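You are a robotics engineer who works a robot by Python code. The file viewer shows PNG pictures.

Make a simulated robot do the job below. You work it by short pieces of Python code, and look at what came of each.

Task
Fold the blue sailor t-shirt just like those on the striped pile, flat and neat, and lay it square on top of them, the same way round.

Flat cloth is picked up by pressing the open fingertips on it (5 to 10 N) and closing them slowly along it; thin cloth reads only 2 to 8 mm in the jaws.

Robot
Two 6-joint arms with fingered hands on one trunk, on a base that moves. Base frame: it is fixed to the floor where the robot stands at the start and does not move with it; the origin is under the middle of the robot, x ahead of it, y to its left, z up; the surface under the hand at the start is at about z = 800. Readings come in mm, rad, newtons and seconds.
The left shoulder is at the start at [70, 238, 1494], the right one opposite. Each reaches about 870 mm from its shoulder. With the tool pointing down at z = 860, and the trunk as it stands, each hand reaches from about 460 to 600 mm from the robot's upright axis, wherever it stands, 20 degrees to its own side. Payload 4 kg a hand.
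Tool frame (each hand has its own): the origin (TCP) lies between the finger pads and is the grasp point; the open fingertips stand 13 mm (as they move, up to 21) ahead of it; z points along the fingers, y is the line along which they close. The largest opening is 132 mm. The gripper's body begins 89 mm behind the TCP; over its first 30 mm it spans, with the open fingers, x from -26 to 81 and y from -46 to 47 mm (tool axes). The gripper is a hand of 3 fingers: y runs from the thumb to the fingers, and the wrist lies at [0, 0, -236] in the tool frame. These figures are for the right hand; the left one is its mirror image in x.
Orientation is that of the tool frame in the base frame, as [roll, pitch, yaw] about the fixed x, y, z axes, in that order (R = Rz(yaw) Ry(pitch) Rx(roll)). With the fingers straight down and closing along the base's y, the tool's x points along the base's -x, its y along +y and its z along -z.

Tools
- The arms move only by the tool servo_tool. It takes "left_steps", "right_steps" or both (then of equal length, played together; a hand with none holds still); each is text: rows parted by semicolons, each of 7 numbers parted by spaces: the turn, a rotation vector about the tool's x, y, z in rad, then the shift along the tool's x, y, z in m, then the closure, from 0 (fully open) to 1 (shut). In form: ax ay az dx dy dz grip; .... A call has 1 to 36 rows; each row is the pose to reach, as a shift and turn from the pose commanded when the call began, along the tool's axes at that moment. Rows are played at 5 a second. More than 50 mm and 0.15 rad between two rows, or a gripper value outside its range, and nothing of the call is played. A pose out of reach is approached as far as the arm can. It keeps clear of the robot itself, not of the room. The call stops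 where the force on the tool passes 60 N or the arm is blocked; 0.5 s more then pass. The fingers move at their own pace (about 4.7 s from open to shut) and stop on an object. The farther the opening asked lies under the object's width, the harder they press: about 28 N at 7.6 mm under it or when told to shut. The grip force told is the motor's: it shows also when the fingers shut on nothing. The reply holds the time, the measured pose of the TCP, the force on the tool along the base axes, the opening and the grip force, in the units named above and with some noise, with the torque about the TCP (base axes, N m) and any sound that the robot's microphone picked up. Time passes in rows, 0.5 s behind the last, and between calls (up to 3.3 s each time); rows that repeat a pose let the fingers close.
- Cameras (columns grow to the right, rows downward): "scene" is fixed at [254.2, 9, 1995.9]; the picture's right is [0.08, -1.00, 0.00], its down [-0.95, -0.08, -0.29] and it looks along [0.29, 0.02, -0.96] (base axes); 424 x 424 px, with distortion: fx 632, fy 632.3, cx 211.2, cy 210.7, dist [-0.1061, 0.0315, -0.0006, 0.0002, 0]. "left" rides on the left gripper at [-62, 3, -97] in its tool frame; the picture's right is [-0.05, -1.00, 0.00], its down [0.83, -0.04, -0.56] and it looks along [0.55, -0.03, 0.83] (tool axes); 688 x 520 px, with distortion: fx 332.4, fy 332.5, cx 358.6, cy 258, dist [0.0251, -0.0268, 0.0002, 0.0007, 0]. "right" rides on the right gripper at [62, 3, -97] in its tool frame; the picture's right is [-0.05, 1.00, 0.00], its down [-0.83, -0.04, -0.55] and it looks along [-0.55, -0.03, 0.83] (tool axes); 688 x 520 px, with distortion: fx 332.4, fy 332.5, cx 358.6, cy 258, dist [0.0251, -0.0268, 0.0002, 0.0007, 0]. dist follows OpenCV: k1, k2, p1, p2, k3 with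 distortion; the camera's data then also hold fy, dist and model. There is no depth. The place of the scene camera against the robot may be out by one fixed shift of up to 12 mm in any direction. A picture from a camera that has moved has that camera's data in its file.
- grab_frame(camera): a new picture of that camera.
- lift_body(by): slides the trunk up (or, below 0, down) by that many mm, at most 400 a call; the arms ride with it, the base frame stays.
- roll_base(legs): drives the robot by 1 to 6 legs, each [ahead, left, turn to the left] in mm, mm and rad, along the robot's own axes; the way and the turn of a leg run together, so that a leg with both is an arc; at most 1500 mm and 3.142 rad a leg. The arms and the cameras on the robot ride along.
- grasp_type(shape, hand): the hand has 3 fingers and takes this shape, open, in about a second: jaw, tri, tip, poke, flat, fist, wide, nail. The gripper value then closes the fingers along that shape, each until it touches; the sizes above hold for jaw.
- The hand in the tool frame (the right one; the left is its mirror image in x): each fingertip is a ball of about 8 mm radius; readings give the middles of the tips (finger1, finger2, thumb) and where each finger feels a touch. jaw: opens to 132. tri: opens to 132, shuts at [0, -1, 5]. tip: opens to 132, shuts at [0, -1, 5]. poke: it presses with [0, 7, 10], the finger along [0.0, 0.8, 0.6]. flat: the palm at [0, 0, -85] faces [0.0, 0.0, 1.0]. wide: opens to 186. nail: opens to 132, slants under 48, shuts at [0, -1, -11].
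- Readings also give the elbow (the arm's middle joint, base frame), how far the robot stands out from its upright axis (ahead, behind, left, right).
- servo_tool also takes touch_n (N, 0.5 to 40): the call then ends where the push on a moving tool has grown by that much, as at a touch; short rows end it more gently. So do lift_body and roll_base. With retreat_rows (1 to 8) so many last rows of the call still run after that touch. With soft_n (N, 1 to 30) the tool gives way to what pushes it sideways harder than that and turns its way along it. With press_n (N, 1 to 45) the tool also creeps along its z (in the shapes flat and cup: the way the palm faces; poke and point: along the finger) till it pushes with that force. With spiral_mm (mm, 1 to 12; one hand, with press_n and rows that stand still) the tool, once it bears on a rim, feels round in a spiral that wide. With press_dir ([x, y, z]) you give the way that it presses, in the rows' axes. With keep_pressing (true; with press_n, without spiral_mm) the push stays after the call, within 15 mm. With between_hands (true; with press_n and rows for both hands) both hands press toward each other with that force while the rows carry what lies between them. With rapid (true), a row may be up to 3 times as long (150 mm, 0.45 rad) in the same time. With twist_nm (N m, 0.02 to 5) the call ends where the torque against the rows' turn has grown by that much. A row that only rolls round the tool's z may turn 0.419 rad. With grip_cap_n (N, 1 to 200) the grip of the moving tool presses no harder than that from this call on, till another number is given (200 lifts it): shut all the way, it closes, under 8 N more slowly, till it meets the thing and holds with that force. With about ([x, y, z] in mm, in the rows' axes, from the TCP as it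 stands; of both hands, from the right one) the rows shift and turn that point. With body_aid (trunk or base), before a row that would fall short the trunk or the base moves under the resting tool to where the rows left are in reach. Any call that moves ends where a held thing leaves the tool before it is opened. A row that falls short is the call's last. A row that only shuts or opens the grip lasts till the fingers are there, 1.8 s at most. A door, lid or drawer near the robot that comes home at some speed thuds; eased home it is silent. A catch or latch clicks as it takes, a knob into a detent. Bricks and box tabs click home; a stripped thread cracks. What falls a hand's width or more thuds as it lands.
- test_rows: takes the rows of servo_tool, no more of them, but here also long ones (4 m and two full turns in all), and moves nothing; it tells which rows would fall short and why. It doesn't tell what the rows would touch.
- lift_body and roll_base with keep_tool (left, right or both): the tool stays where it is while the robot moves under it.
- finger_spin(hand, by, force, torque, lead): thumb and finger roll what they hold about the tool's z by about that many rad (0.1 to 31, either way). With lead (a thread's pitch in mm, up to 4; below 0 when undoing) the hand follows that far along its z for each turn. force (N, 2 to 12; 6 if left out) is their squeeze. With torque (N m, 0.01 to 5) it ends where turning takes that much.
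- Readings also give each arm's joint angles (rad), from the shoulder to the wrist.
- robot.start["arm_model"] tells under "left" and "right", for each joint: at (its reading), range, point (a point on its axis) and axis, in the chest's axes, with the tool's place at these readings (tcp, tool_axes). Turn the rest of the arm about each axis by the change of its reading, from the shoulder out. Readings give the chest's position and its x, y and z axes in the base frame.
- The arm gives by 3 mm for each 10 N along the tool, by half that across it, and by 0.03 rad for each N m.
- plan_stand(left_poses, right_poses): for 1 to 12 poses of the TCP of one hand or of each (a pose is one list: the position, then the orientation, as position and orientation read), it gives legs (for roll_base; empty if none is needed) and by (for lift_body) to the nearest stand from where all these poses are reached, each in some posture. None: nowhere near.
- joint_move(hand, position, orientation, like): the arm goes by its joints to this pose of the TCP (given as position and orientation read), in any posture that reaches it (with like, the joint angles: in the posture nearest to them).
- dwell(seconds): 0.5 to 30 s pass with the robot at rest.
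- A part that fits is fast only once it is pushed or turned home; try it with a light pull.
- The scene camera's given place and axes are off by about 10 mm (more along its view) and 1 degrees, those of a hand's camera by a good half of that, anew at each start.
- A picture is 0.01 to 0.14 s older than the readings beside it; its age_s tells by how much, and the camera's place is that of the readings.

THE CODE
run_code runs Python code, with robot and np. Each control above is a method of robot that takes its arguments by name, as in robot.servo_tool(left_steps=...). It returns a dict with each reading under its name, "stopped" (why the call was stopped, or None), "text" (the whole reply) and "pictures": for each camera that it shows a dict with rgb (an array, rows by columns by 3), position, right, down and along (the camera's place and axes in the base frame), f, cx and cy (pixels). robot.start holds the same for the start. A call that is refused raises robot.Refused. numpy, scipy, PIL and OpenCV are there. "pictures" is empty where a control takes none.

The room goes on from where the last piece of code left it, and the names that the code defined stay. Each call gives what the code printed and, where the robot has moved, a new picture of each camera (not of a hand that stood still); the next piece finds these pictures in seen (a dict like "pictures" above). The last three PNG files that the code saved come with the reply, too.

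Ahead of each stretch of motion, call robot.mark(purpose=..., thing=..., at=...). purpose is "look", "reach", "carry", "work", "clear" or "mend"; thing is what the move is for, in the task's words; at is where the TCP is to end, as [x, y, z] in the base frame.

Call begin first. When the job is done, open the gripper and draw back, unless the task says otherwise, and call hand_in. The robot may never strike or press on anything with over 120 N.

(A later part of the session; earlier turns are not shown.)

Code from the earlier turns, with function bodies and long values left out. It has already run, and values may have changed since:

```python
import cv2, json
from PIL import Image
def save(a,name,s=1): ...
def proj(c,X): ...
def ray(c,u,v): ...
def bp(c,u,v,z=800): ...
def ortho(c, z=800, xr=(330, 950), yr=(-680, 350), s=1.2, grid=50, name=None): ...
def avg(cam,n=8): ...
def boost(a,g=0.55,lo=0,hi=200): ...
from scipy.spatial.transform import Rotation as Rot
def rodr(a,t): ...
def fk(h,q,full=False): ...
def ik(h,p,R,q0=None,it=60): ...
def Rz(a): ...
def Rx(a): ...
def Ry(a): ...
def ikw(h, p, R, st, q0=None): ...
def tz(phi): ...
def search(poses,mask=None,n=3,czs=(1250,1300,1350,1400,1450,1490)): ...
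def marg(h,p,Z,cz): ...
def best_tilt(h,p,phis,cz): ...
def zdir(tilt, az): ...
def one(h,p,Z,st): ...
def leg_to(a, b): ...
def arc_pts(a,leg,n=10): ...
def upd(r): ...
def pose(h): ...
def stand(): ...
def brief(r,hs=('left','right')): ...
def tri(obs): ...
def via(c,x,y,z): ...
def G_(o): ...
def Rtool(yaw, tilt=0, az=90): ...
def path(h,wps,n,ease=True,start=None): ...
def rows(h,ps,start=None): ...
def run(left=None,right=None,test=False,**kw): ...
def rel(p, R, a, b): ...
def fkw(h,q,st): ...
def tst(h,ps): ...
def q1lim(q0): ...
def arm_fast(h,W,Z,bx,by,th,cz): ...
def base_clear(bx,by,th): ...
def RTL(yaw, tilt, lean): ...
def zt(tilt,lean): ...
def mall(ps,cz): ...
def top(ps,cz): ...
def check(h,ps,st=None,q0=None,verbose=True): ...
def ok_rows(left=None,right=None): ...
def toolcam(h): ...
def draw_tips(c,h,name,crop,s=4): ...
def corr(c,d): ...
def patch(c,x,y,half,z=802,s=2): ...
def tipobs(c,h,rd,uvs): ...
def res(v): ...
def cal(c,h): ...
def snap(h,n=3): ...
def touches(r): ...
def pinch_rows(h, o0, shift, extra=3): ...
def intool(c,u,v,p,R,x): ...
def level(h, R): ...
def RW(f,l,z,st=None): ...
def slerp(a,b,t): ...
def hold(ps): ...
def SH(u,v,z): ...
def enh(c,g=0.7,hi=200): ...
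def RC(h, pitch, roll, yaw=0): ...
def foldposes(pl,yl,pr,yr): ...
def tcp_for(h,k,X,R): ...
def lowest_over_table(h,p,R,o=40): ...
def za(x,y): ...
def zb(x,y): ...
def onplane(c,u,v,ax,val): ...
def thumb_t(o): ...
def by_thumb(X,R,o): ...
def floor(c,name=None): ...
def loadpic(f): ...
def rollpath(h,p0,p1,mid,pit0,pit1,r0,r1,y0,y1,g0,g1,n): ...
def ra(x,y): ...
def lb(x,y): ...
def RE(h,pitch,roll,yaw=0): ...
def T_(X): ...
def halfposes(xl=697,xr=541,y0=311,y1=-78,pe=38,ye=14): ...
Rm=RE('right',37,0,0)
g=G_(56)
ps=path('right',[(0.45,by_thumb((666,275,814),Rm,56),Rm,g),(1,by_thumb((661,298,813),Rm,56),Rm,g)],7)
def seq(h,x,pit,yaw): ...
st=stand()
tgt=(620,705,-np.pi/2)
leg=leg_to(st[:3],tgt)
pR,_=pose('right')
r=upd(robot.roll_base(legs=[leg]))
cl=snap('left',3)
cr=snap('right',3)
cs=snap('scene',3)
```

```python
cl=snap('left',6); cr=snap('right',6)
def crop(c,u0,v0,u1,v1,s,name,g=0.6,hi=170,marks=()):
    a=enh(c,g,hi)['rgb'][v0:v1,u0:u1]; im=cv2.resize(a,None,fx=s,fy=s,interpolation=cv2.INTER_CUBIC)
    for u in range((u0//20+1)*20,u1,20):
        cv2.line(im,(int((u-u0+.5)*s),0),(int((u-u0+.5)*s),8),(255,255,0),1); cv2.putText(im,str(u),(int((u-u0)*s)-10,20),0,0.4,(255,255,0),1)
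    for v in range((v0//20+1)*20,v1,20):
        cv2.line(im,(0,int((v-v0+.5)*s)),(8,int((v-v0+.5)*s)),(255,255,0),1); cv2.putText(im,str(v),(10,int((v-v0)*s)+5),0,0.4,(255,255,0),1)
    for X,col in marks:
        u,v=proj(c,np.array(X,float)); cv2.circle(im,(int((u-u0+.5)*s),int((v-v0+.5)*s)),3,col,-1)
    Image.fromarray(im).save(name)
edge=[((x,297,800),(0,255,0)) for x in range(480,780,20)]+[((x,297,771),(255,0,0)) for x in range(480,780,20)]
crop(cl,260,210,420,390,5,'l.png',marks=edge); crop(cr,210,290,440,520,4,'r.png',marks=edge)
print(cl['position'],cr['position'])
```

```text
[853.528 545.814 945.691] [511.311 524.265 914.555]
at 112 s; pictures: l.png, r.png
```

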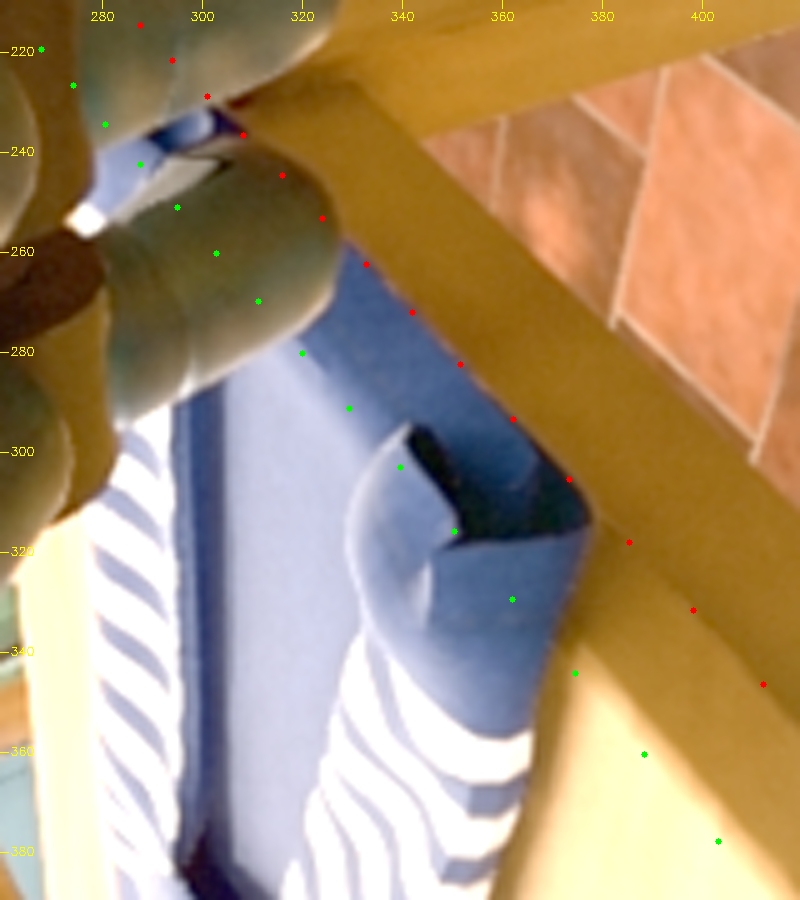

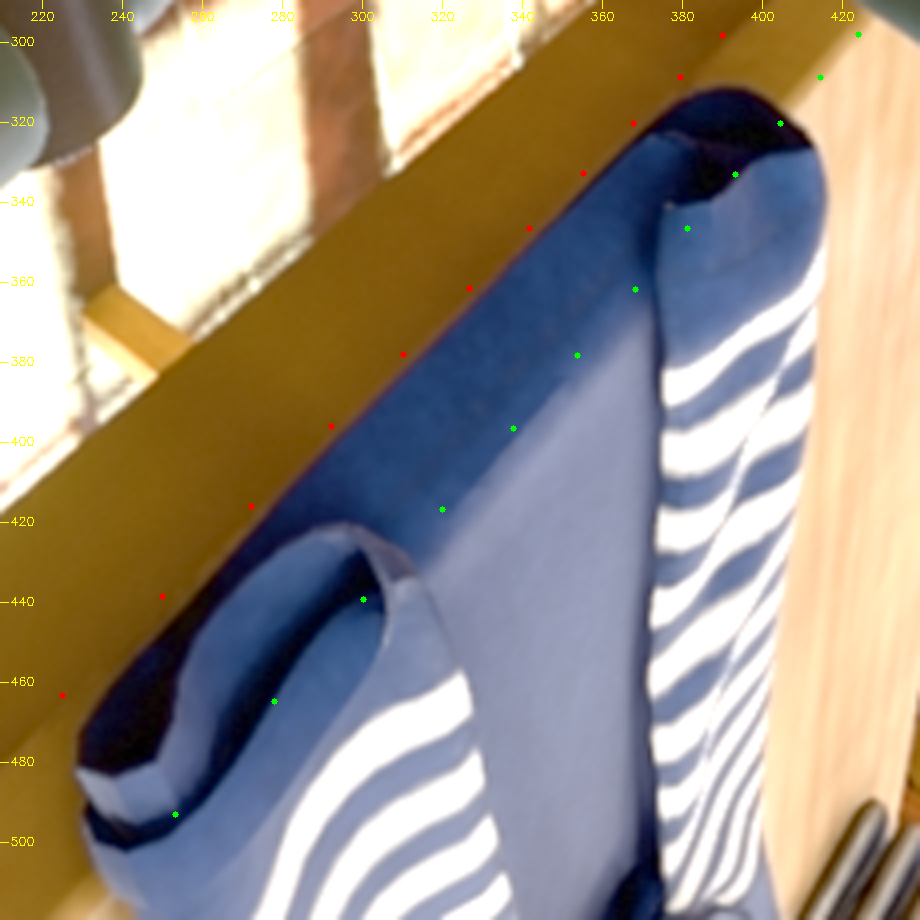

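```python
print('flap corner',tri([(cl,341,295),(cr,376,341)]))
print('top crease',tri([(cl,347,319),(cr,411,327)]))
print('bottom crease',tri([(cl,378,313),(cr,395,312)]),tri([(cl,378,313),via(cs,705,322,805)]))
print('inner',tri([(cl,366,302),(cr,372,323)]))
for u,v in((230,483),(231,492),(238,501),(253,479),(297,421),(313,433)):
    print('near',(u,v),onplane(cr,u,v,1,325),onplane(cr,u,v,1,318))
for u,v in((240,458),(260,437),(290,405),(340,353)):
    print('hem',(u,v),onplane(cr,u,v,1,306),onplane(cr,u,v,1,315))
# table edge
for u,v in((375,338),(395,360),(415,383)): print('edge L',bp(cl,u,v,800).round(1))
for u,v in((405,316),(420,301),(232,512)): print('edge R',bp(cr,u,v,800).round(1))
```

```text
flap corner (array([667.146, 317.349, 803.99 ]), [array([ 0.5, -0.4]), array([0.6, 0.6])])
top crease (array([696.859, 318.516, 818.411]), [array([-0.8,  0.6]), array([-0.8, -0.7])])
bottom crease (array([706.596, 319.083, 793.821]), [array([-3.6,  3. ]), array([-3.2, -3.6])]) (array([709.507, 325.295, 792.979]), [array([0. , 0.1]), array([-0.,  0.])])
inner (array([685.004, 314.377, 786.813]), [array([ 0., -0.]), array([0., 0.])])
near (230, 483) [532.  325.  799.7] [532.7 318.  795.7]
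near (231, 492) [529.7 325.  803.9] [530.3 318.  800. ]
near (238, 501) [529.3 325.  810.5] [529.9 318.  806.9]
near (253, 479) [540.8 325.  808.4] [541.8 318.  804.7]
near (297, 421) [578.5 325.  804. ] [580.9 318.  800.1]
near (313, 433) [578.9 325.  817.6] [581.2 318.  814.2]
hem (240, 458) [546.5 306.  781.6] [545.  315.  787.1]
hem (260, 437) [562.7 306.  781.3] [560.5 315.  786.8]
hem (290, 405) [590.5 306.  780.5] [587.2 315.  786.1]
hem (340, 353) [647.9 306.  779.8] [642.3 315.  785.4]
edge L [718.7 304.7 800. ]
edge L [746.8 305.8 800. ]
edge L [772.  305.8 800. ]
edge R [720.5 302.3 800. ]
edge R [750.7 299.6 800. ]
edge R [525.9 301.3 800. ]
at 112 s; pictures: none, as the robot has not moved
```

```python
for pit,yaw in((22,10),(24,10),(24,13),(26,10),(28,8)):
    print(pit,yaw,[lowest_over_table(h,np.array([x,y,z]),RE(h,pit,0,yaw),o)[0] for h,x in(('right',546),('left',694)) for y,z,o in((311,805,40),(307,812,4))])
PIT,YAW=24,11
RL0,RR0=RE('left',PIT,0,YAW),RE('right',PIT,0,YAW)
g=G_(42)
Lp=path('left',[(0.6,(770,365,825),slerp(pose('left')[1],RL0,0.8),g),(1,(738,317,807),RL0,g)],10)
Rp=path('right',[(0.55,(512,375,822),slerp(pose('right')[1],RR0,0.8),g),(1,(502,317,807),RR0,g)],10)
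check('left',Lp); check('right',Rp); print(ok_rows(Lp,Rp))
for p,R,_ in Rp[-5:]: print(p.round(),lowest_over_table('right',p,R,42),(p+R@np.array([12,30,5])).round(),(p+R@thumb_t(42)).round())
```

```text
22 10 [3.8, 1.8, 3.8, 1.8]
24 10 [3.9, 4.3, 3.9, 4.3]
24 13 [9.3, 5.3, 9.3, 5.3]
26 10 [3.9, 4.4, 3.9, 4.4]
28 8 [5.3, 3.4, 5.3, 3.4]
left err 0.0 body 0.35 margins [0.52 0.61 0.5  1.37 0.69 1.2 ] step 24 mm 0.035 rad dq 0.09 q end [-0.12  0.21  1.38  1.42 -1.32 -1.8 ]
right err 0.3 body 0.16 margins [0.67 0.44 0.57 1.4  0.52 1.2 ] step 24 mm 0.052 rad dq 0.11 q end [-0.13  0.24  1.38  1.46 -1.31 -1.8 ]
True
[510. 366. 819.] (56.7, array([-28, -47, -89])) [529. 375. 844.] [500. 367. 790.]
[506. 350. 815.] (42.5, array([-28, -47, -89])) [525. 359. 840.] [497. 352. 786.]
[504. 337. 812.] (30.0, array([-28, -47, -89])) [523. 346. 837.] [494. 338. 783.]
[502. 326. 809.] (19.6, array([-28, -47, -89])) [521. 334. 834.] [494. 327. 780.]
[502. 317. 807.] (11.7, array([-28, -47, -89])) [521. 326. 832.] [493. 319. 778.]
at 112 s; pictures: scene
```

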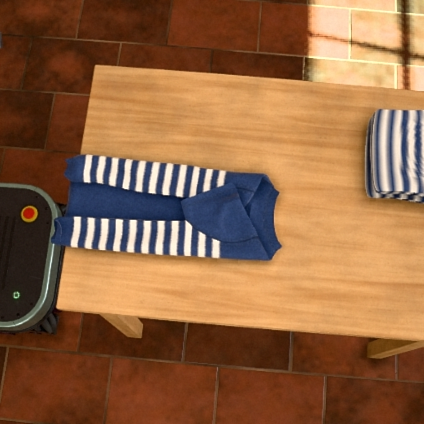

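```python
PIT,YAW=24,13
RL0,RR0=RE('left',PIT,0,YAW),RE('right',PIT,0,YAW)
g=G_(42)
Lp=path('left',[(0.6,(765,368,825),slerp(pose('left')[1],RL0,0.8),g),(1,(738,317,807),RL0,g)],9)
Rp=path('right',[(0.55,(514,378,822),slerp(pose('right')[1],RR0,0.8),g),(1,(502,317,807),RR0,g)],9)
check('left',Lp); check('right',Rp)
robot.mark(purpose="reach",thing="hem corners of the blue sailor t-shirt",at=[546,311,806])
r=run(Lp,Rp)
cl=snap('left',4); cr=snap('right',4); cs=snap('scene',3)
save(enh(cl)['rgb'],'l.png',1.5); save(enh(cr)['rgb'],'r.png',1.5); ortho(enh(cs),805,(450,800),(150,420),3.0,50,'s.png')
```

```text
left err 0.0 body 0.35 margins [0.52 0.61 0.5  1.37 0.72 1.22] step 26 mm 0.042 rad dq 0.10 q end [-0.15  0.21  1.41  1.43 -1.28 -1.79]
right err 0.2 body 0.17 margins [0.67 0.44 0.57 1.39 0.53 1.21] step 25 mm 0.061 rad dq 0.12 q end [-0.16  0.24  1.41  1.47 -1.28 -1.79]
t 114.2 stopped None base [622.7, 705.2, -1.565] chest z 1339.9
  left [737.9, 315.7, 806.4] [1.99, 0.003, -1.344] F [-0.2, 0.3, -0.2] gap 39.0 gf 0.1 q [-0.162, 0.227, 0.0, 1.419, 1.449, -1.281, -1.785]
  right [501.8, 315.8, 806.6] [1.991, -0.003, 1.346] F [0.4, 0.4, -0.4] gap 42.0 gf 0.2 q [-0.168, 0.234, 0.0, 1.424, 1.456, -1.276, -1.782]
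at 114 s; pictures: scene, right, left, l.png, r.png, s.png
```

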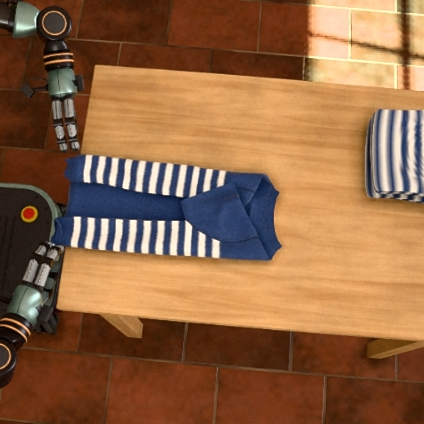

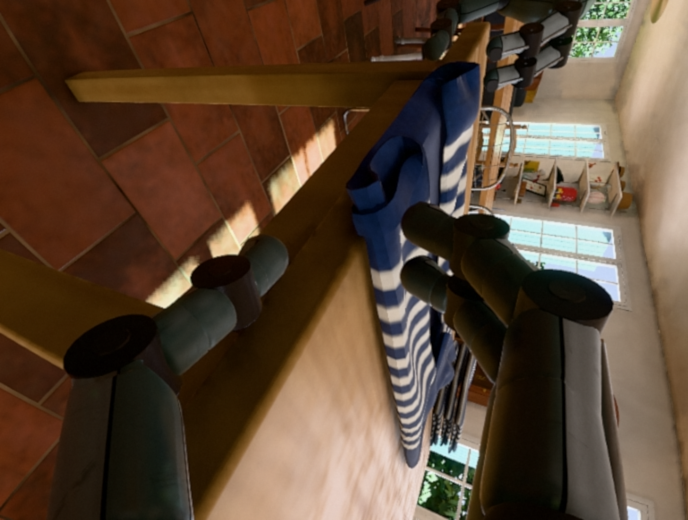

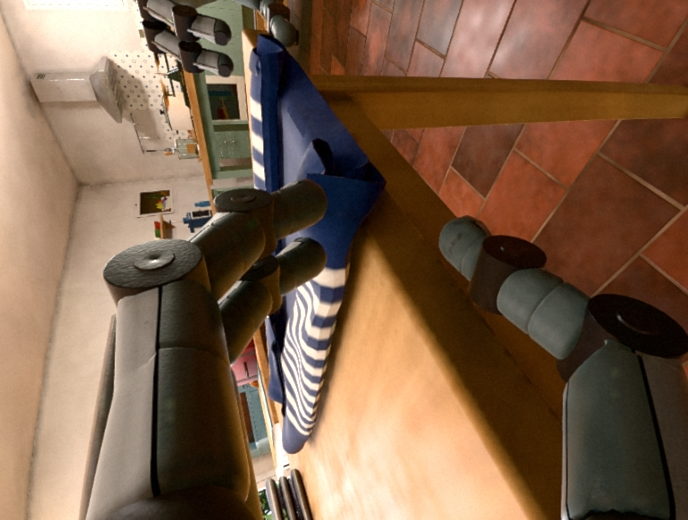

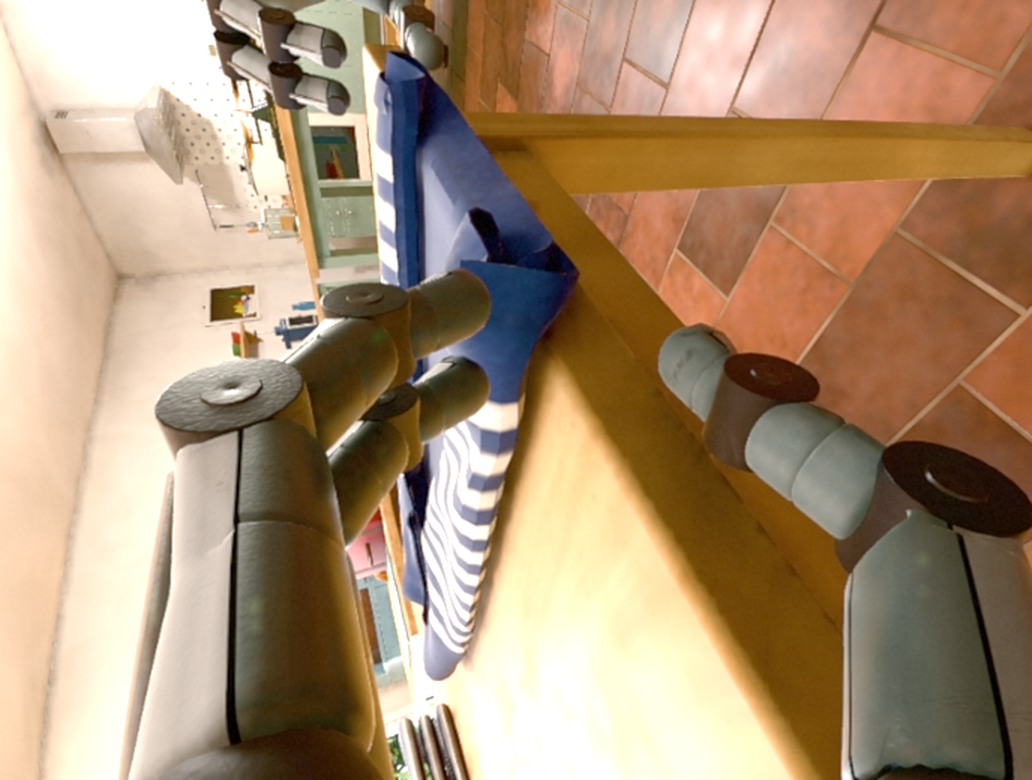

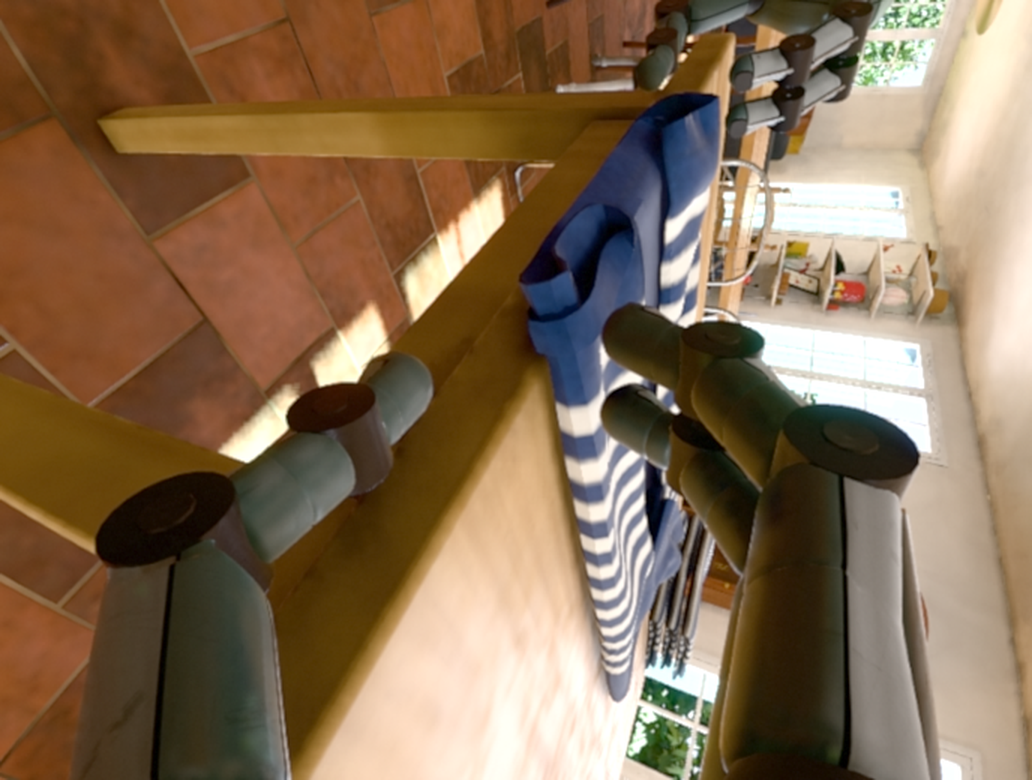

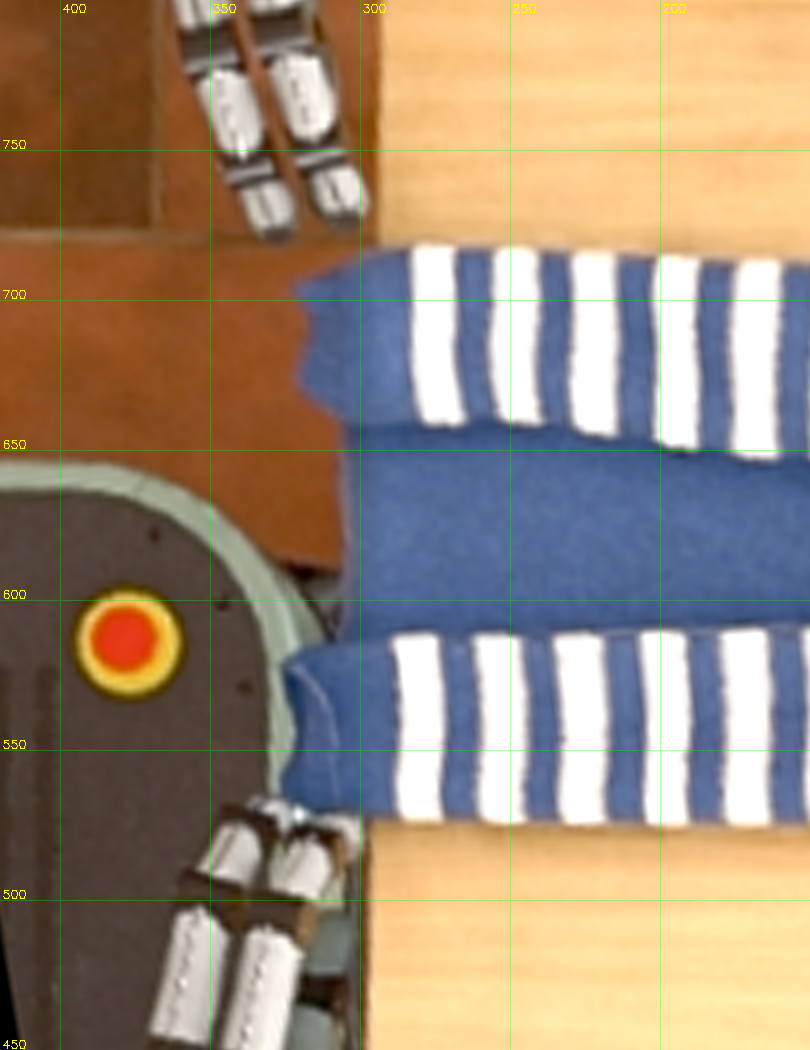

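```python
def moved(c,h,p_old,o_old):
    p,R=pose(h); Ro=Rot.from_euler('xyz',o_old).as_matrix(); M=Ro@R.T; d=dict(c)
    d['position']=np.array(p_old)+M@(np.array(c['position'])-p)
    for k in('right','down','along'): d[k]=M@np.array(c[k])
    return d
cr0=moved(cr,'right',[586.5,457.7,846.3],[2.213,0.0,1.578]); cl0=moved(cl,'left',[783.9,478.7,879.1],[2.183,-0.003,-1.482])
print(cr0['position'],cl0['position'])
edge=[((x,298,800),(0,255,0)) for x in range(440,800,10)]+[((x,298,771),(255,0,0)) for x in range(440,800,10)]
crop(cr,300,110,460,300,5,'r.png',marks=edge); crop(cl,280,110,440,300,5,'l.png',marks=edge)
```

```text
[511.509 524.232 914.73 ] [853.948 545.952 945.714]
at 114 s; pictures: r.png, l.png
```

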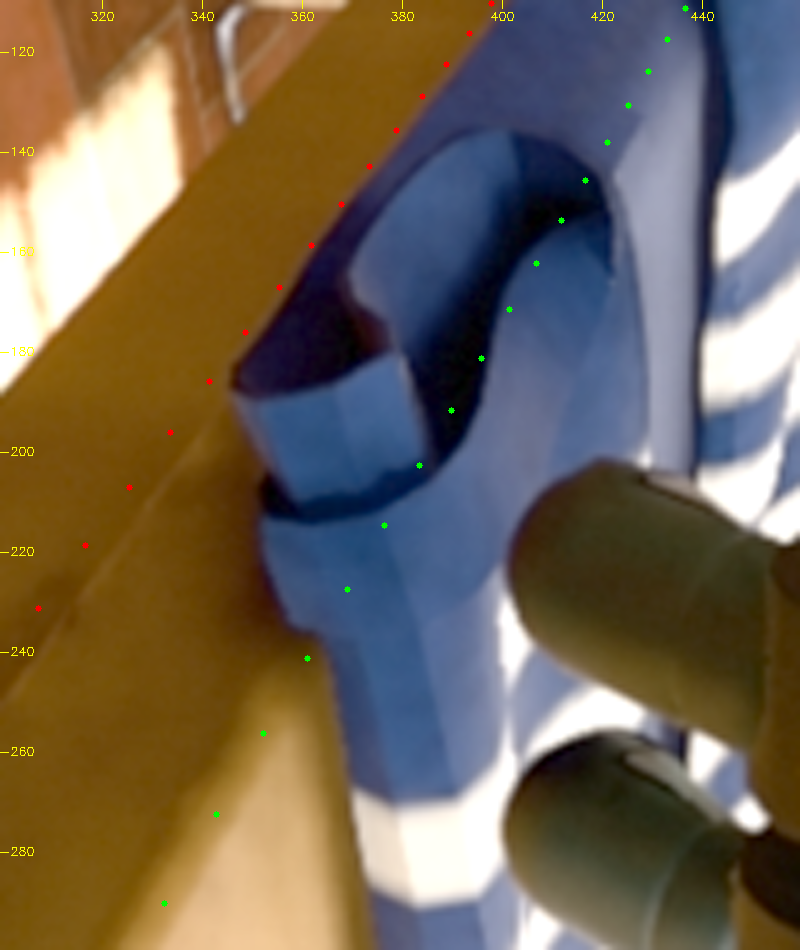

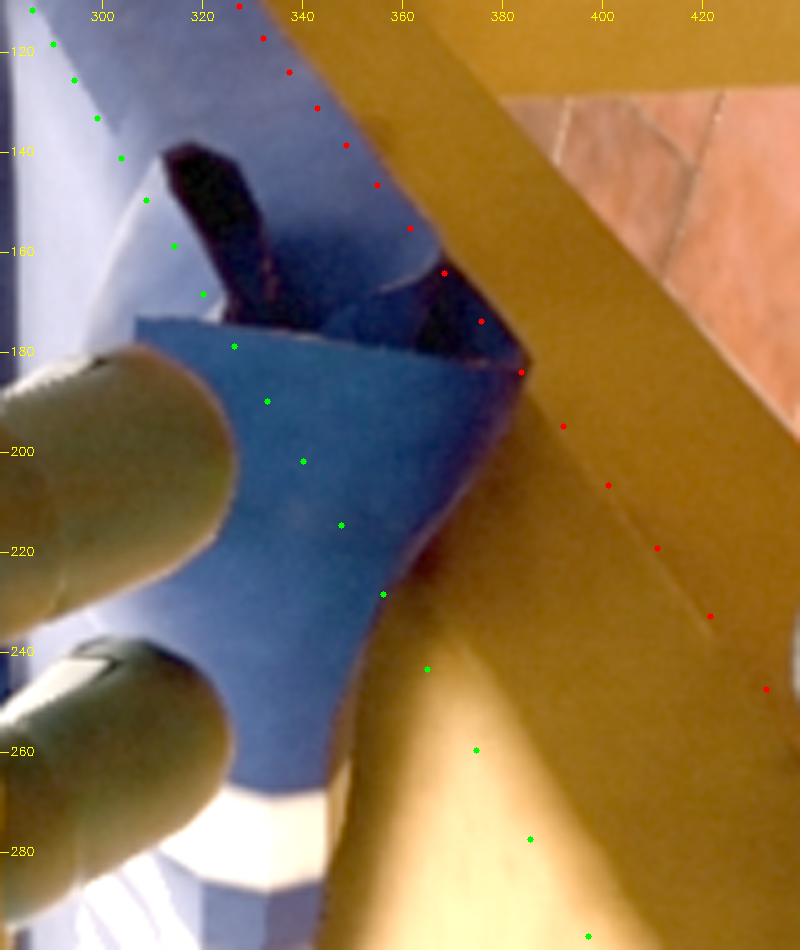

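```python
print('inner bottom',tri([(cr,346,187),(cr0,229,481)]))
print('inner top',tri([(cr,379,180),(cr0,253,479)]))
print('outer bottom',tri([(cr,352,212),(cr0,230,493)]))
print('outer mid',tri([(cr,374,212),(cr0,241,501)]))
print('far bottom',tri([(cl,386,182),(cl0,378,313)]))
print('far top',tri([(cl,306,173),(cl0,347,319)]))
print('far flap',tri([(cl,312,140),(cl0,341,295)]))
# table side: lower edge of the top board and upper edge
for u,v in((340,198),(320,224),(302,248)): print('R low',onplane(cr,u,v,2,771),onplane(cr,u,v,1,298))
for u,v in((352,252),(337,276),(326,295)): print('R top',onplane(cr,u,v,2,799),onplane(cr,u,v,1,298))
for u,v in((400,208),(420,235)): print('L low',onplane(cl,u,v,2,771),onplane(cl,u,v,1,298))
for u,v in((375,243),(395,274),(410,297)): print('L top',onplane(cl,u,v,2,799),onplane(cl,u,v,1,298))
```

```text
inner bottom (array([532.033, 325.314, 797.622]), [array([2.4, 1.1]), array([-1.5, -1.2])])
inner top (array([540.751, 324.602, 808.028]), [array([0.7, 0.4]), array([-0.5, -0.4])])
outer bottom (array([529.848, 314.795, 798.442]), [array([0., 0.]), array([-0., -0.])])
outer mid (array([531.033, 315.744, 807.784]), [array([-0.9, -0.5]), array([0.6, 0.6])])
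far bottom (array([703.325, 316.172, 786.152]), [array([-0.9,  0.3]), array([ 0.4, -0.2])])
far top (array([699.387, 322.294, 820.356]), [array([ 1.5, -1. ]), array([-0.6,  0.6])])
far flap (array([670.102, 320.417, 807.999]), [array([ 2.1, -1.2]), array([-0.9,  0.7])])
R low [565.8 292.5 771. ] [559.  298.  775.4]
R low [541.4 293.3 771. ] [536.6 298.  774.8]
R low [522.4 293.6 771. ] [518.7 298.  774.5]
R top [522.1 298.3 799. ] [522.4 298.  798.8]
R top [506.8 298.9 799. ] [507.5 298.  798.5]
R top [496.5 298.8 799. ] [497.  298.  798.5]
L low [699.4 296.6 771. ] [700.9 298.  772.2]
L low [719.6 296.2 771. ] [721.2 298.  772.6]
L top [725.7 303.2 799. ] [720.9 298.  795.6]
L top [743.5 303.5 799. ] [739.5 298.  795.4]
L top [755.  303.8 799. ] [751.5 298.  795.2]
at 114 s; pictures: none, as the robot has not moved
```

```python
Lp=path('left',[(0.4,(720,311.5,806.5),RL0,G_(46)),(1,(692,308.5,806.5),RL0,G_(46))],5)
Rp=path('right',[(0.4,(519,311,806),RR0,G_(42)),(1,(545,308,806),RR0,G_(42))],5)
Lp+=[(np.array([692,308.5-1.5*s,806.5+5*s]),RL0,1.) for s in np.linspace(0,1,9)]
Rp+=[(np.array([545,308-1.5*s,806+5.5*s]),RR0,1.) for s in np.linspace(0,1,9)]
print([lowest_over_table('right',p,R,42 if i<6 else 10)[0] for i,(p,R,g) in enumerate(Rp)])
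r=run(Lp,Rp,grip_cap_n=12)
cl=snap('left',4); cr=snap('right',4); cs=snap('scene',3)
save(enh(cl)['rgb'],'l.png',1.5); save(enh(cr)['rgb'],'r.png',1.5); ortho(enh(cs),805,(450,800),(-180,400),2.0,50,'s.png')
print(r['text'][-900:])
```

```text
[11.7, 9.4, 7.8, 6.7, 6.3, 6.3, 6.1, 5.9, 5.7, 5.6, 5.4, 5.2, 5.0, 4.8]
t 119.5 stopped None base [622.7, 705.2, -1.565] chest z 1339.9
  left [691.9, 307.0, 811.2] [1.99, 0.003, -1.344] F [-0.3, 0.0, -0.1] gap 0.0 gf 11.8 q [-0.147, 0.112, 0.0, 1.447, 1.321, -1.276, -1.74]
  right [544.7, 307.2, 810.7] [1.99, 0.002, 1.346] F [0.7, 3.3, -0.3] gap 0.0 gf 12.5 q [-0.152, 0.127, 0.0, 1.447, 1.339, -1.271, -1.747]
  ! right_touch: [-, -, [-6.9, -8.8, 11.3]]
t angles: [-0.147, 0.112, 0.0, 1.447, 1.321, -1.276, -1.74]
left_elbow: [894.0, 652.0, 1021.0]
right_position: [544.7, 307.2, 810.7]
right_orientation: [1.99, 0.002, 1.346]
right_force: [0.7, 3.3, -0.3]
right_torque: [-0.06, -0.01, -0.07]
right_finger_gap: 0.0
right_grasp_force: 12.5
right_shape: jaw
right_fingertips: [[11.9, 8.5, 7.2], [-11.9, 9.4, 6.5], [0.3, -4.4, 5.9]]
right_touch: [-, -, [-6.9, -8.8, 11.3]]
right_joint angles: [-0.152, 0.127, 0.0, 1.447, 1.339, -1.271, -1.747]
right_elbow: [342.0, 652.0, 1022.0]
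left joints allow a turn about the tool's z of: [1.222, -4.712]
right joints allow a turn about the tool's z of: [4.712, -1.222]
trunk travel left (down, up): [-786.0, 154.0]
robot x, y, heading: [622.7, 705.2, -1.565]
stands out: [420.0, 260.0, 340.0, 340.0]
chest position: [620.2, 703.1, 1339.9]
chest axes: [[0.0028, -1.0, -0.0008], [1.0, 0.0028, 0.0], [0.0, -0.0008, 1.0]]
at 120 s; pictures: scene, right, left, l.png, r.png, s.png
```

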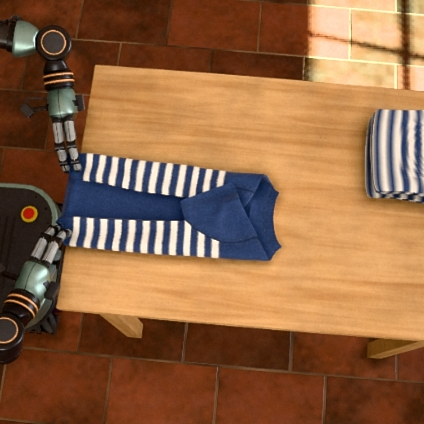

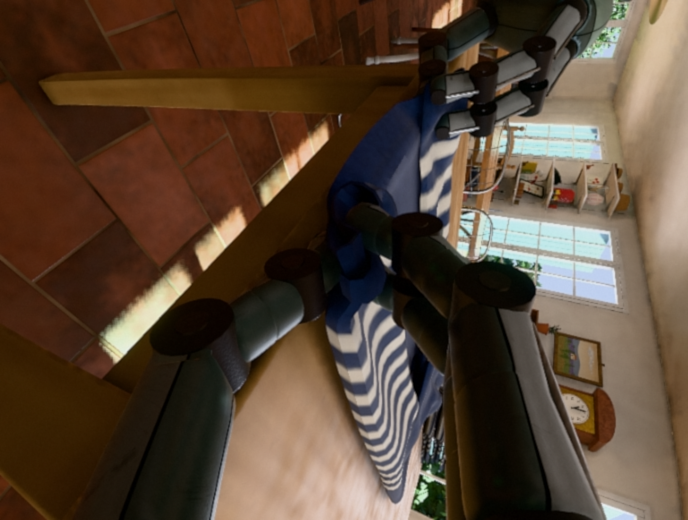

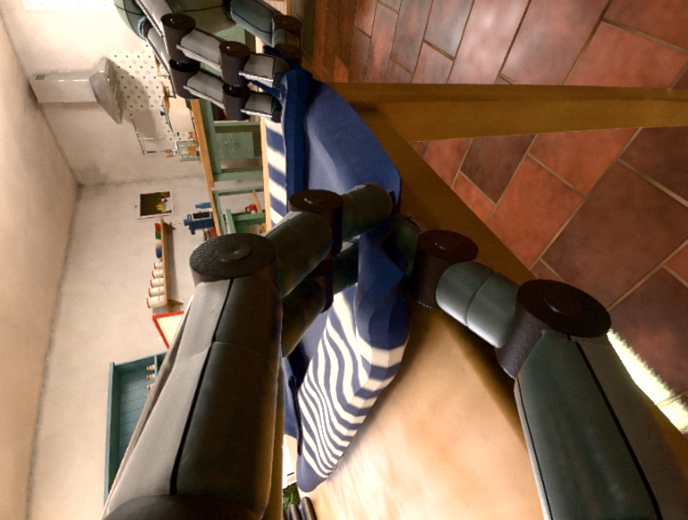

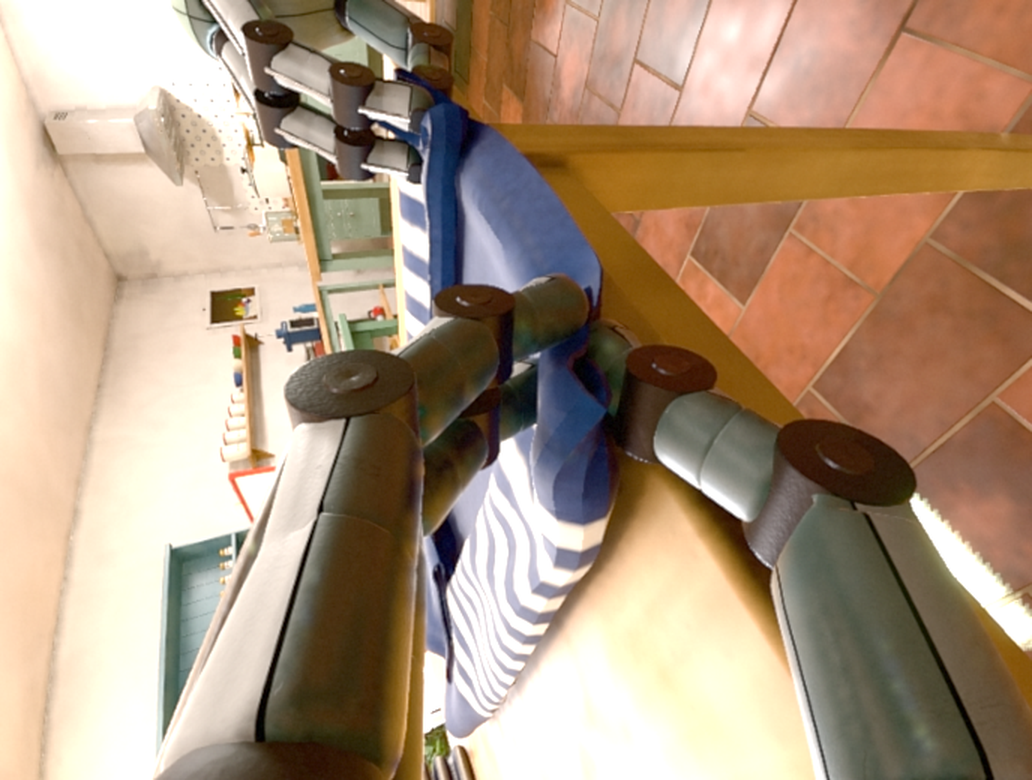

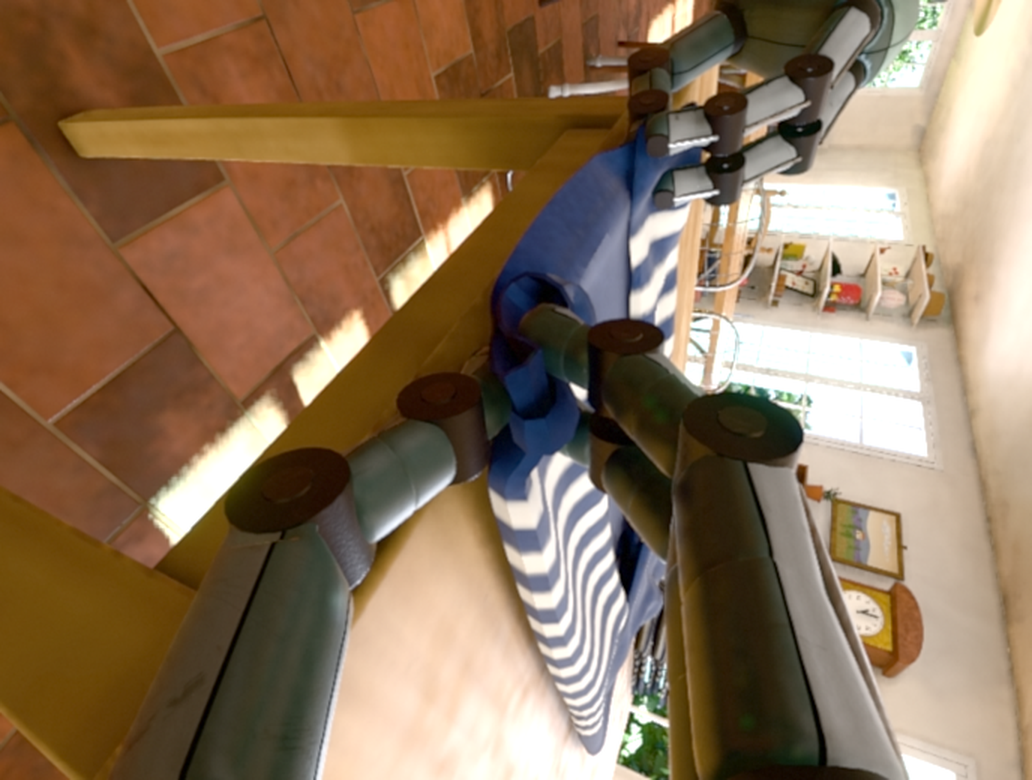

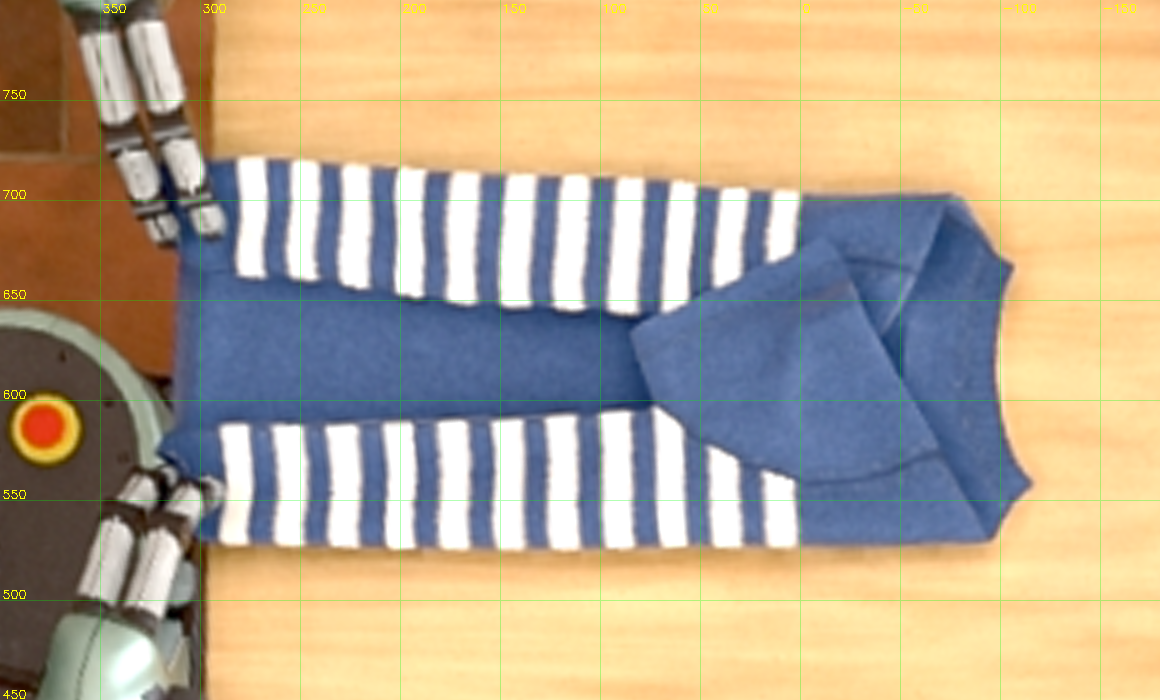

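```python
XL,XR=692.5,544.5
def both(K,n,ease=True,g=1.):
    out=[]
    for h,x in(('left',XL),('right',XR)):
        out.append(path(h,[(t,(x,y,z),RE(h,pit,ro,yaw),g) for t,y,z,pit,ro,yaw in K],n,ease))
    return out
Lp,Rp=both([(0.3,338,852,24,18,13),(0.65,392,900,24,36,12),(1,440,935,24,50,11)],12)
check('left',Lp); check('right',Rp); print(ok_rows(Lp,Rp))
robot.mark(purpose="work",thing="blue sailor t-shirt: draw it to the edge and fold the hem over to the collar",at=[544,140,848])
r=run(Lp,Rp)
cl=snap('left',3); cr=snap('right',3); cs=snap('scene',4)
save(enh(cl)['rgb'],'l.png',1.3); save(enh(cr)['rgb'],'r.png',1.3); ortho(enh(cs),805,(450,800),(0,450),2.5,50,'s.png')
```

```text
left err 0.3 body 0.24 margins [0.54 0.5  0.35 1.52 0.7  1.35] step 21 mm 0.094 rad dq 0.13 q end [-0.61  0.25  2.17  1.34 -1.27 -0.59]
right err 0.3 body 0.28 margins [0.52 0.54 0.35 1.45 0.73 1.34] step 21 mm 0.096 rad dq 0.13 q end [-0.63  0.33  2.17  1.41 -1.2  -0.59]
True
t 123.0 stopped None base [622.7, 705.2, -1.565] chest z 1339.9
  left [691.9, 440.1, 934.6] [2.171, 0.77, -0.934] F [-0.6, -0.2, -0.4] gap 0.0 gf 12.1 q [-0.63, 0.278, 0.0, 2.175, 1.367, -1.237, -0.602]
  right [545.4, 440.0, 936.0] [2.173, -0.778, 0.925] F [0.4, 0.1, -0.6] gap 0.0 gf 4.8 q [-0.642, 0.307, 0.0, 2.18, 1.391, -1.208, -0.592]
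at 123 s; pictures: scene, right, left, l.png, r.png, s.png
```

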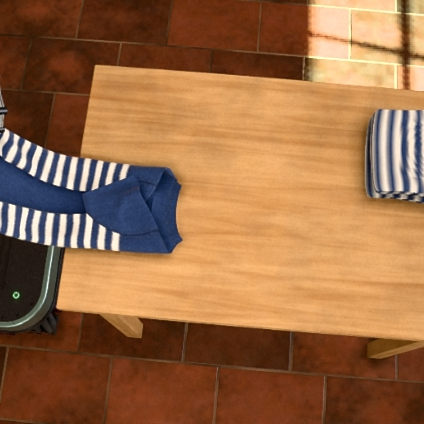

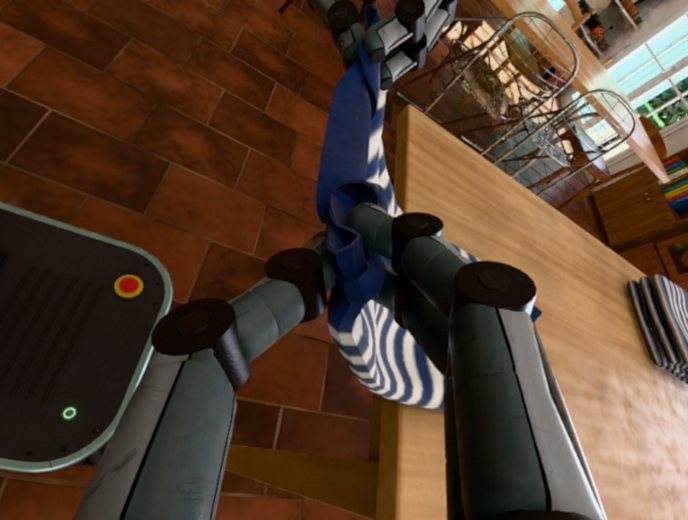

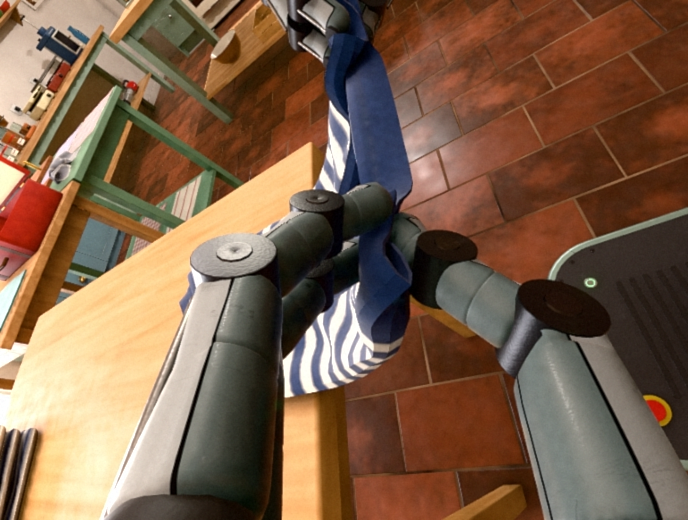

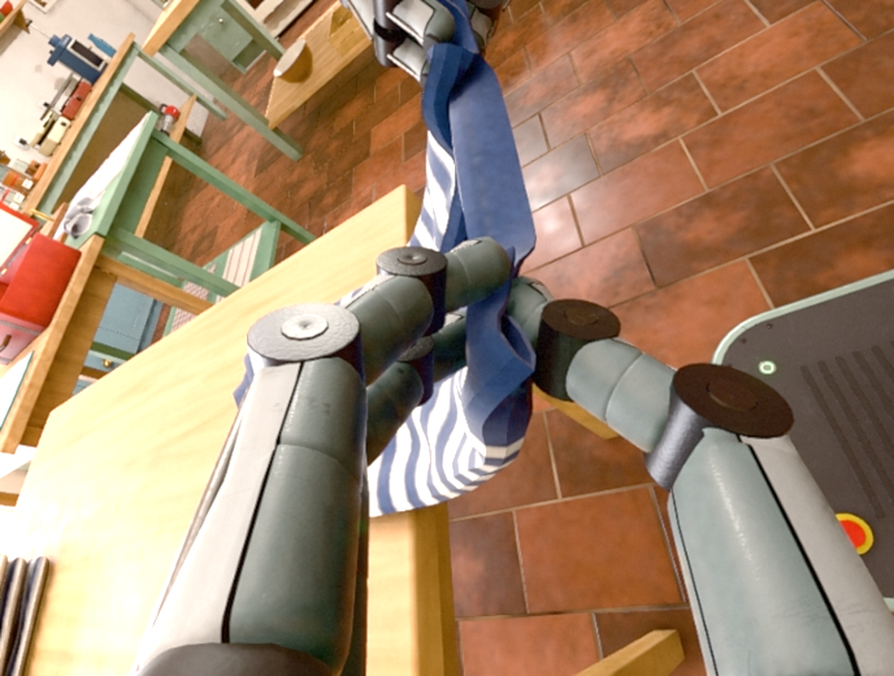

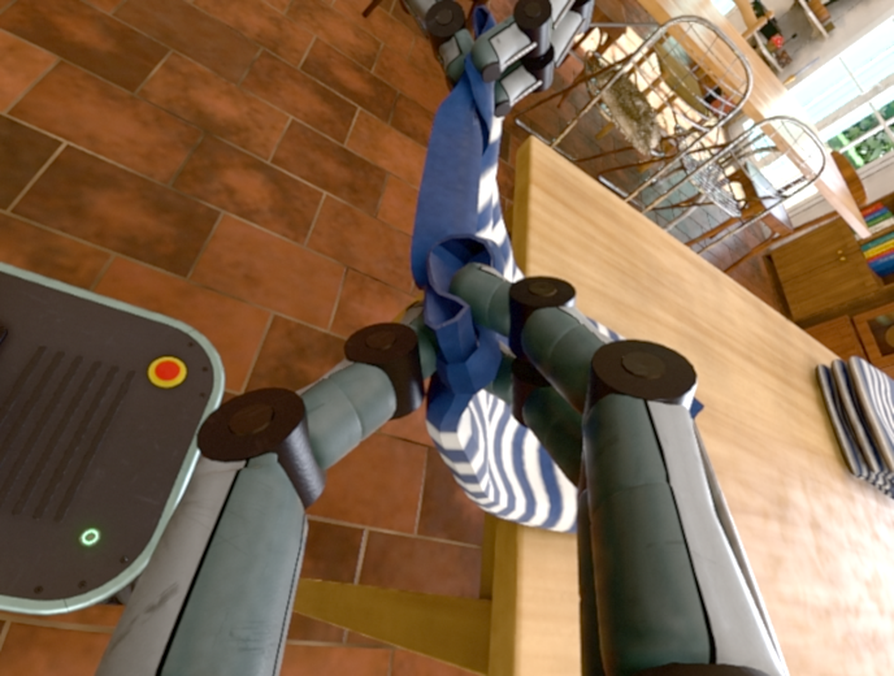

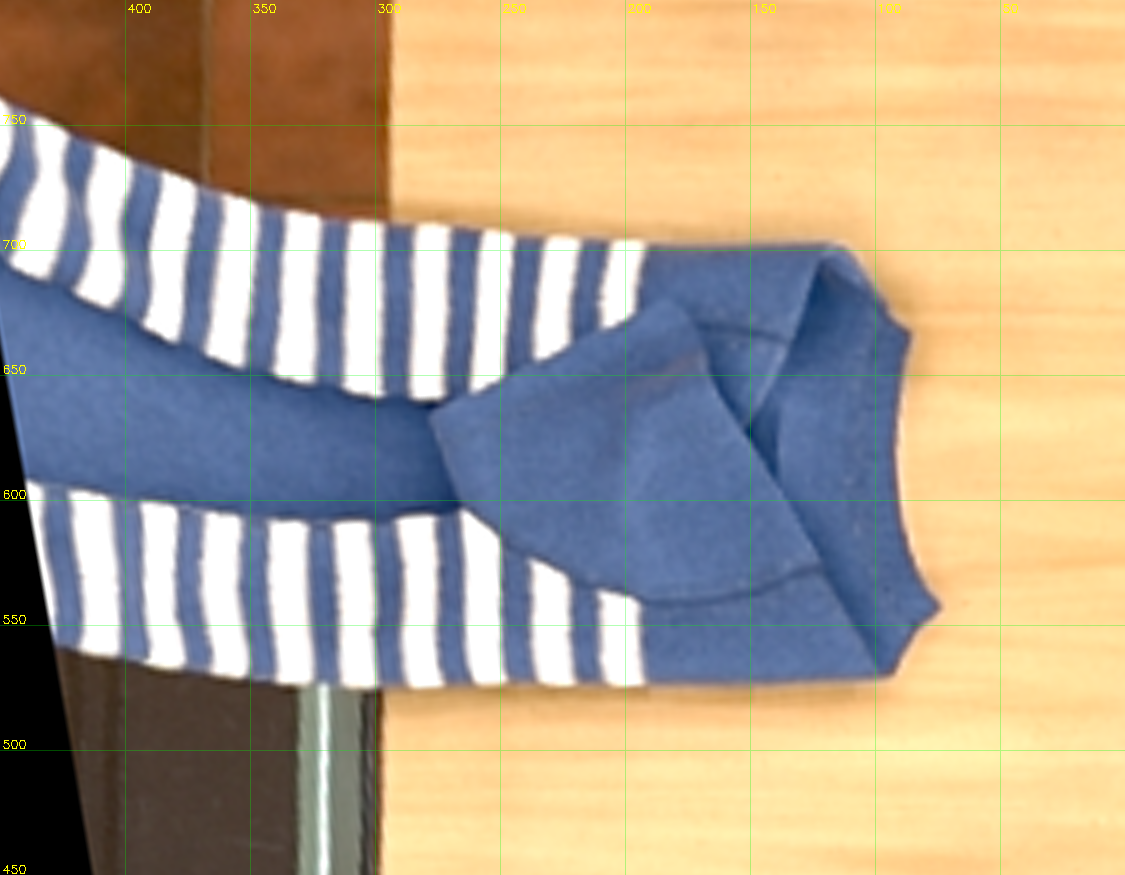

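```python
K=[(445,956,56),(440,976,62),(418,990,69),(380,996,78),(340,993,87),(305,982,96),(250,941,114),(205,899,135),(178,875,150)]
pts=np.array([(440,935,50)]+K,float); d=np.r_[0,np.cumsum(np.hypot(np.diff(pts[:,0]),np.diff(pts[:,1]))+1.2*np.diff(pts[:,2]))]; d/=d[-1]
Lp,Rp=both([(t,y,z,24,ro,11) for t,(y,z,ro) in zip(d[1:],K)],20)
check('left',Lp); check('right',Rp); print(ok_rows(Lp,Rp))
print([tuple(p[1:].round()) for p,R,g in Lp])
r=run(Lp,Rp)
cl=snap('left',3); cr=snap('right',3); cs=snap('scene',4)
save(enh(cl)['rgb'],'l.png',1.3); save(enh(cr)['rgb'],'r.png',1.3); ortho(enh(cs),805,(450,800),(0,450),2.5,50,'s.png')
```

```text
left err 0.0 body 0.24 margins [0.52 0.49 0.21 1.51 0.56 2.01] step 22 mm 0.107 rad dq 0.13 q end [ 0.26  0.08  1.18  1.25 -1.38  0.99]
right err 0.0 body 0.27 margins [0.5  0.52 0.21 1.43 0.58 2.01] step 22 mm 0.107 rad dq 0.13 q end [ 0.25  0.12  1.18  1.29 -1.38  0.99]
True
[(np.float64(444.0), np.float64(946.0)), (np.float64(445.0), np.float64(960.0)), (np.float64(441.0), np.float64(974.0)), (np.float64(429.0), np.float64(985.0)), (np.float64(412.0), np.float64(992.0)), (np.float64(392.0), np.float64(995.0)), (np.float64(371.0), np.float64(996.0)), (np.float64(350.0), np.float64(994.0)), (np.float64(328.0), np.float64(991.0)), (np.float64(308.0), np.float64(983.0)), (np.float64(289.0), np.float64(973.0)), (np.float64(272.0), np.float64(960.0)), (np.float64(256.0), np.float64(946.0)), (np.float64(241.0), np.float64(933.0)), (np.float64(228.0), np.float64(921.0)), (np.float64(216.0), np.float64(909.0)), (np.float64(205.0), np.float64(899.0)), (np.float64(195.0), np.float64(890.0)), (np.float64(186.0), np.float64(882.0)), (np.float64(178.0), np.float64(875.0))]
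t 128.1 stopped None base [622.7, 705.2, -1.565] chest z 1339.9
  left [694.2, 177.6, 874.9] [-2.049, 0.471, 1.538] F [-0.3, 0.2, -0.1] gap 0.0 gf 11.9 q [0.232, 0.101, 0.0, 1.229, 1.26, -1.381, 1.014]
  right [544.8, 176.9, 874.3] [-2.052, -0.475, -1.527] F [0.6, 0.3, -0.3] gap 0.0 gf 5.5 q [0.236, 0.11, 0.0, 1.223, 1.267, -1.382, 1.007]
at 128 s; pictures: scene, right, left, l.png, r.png, s.png
```

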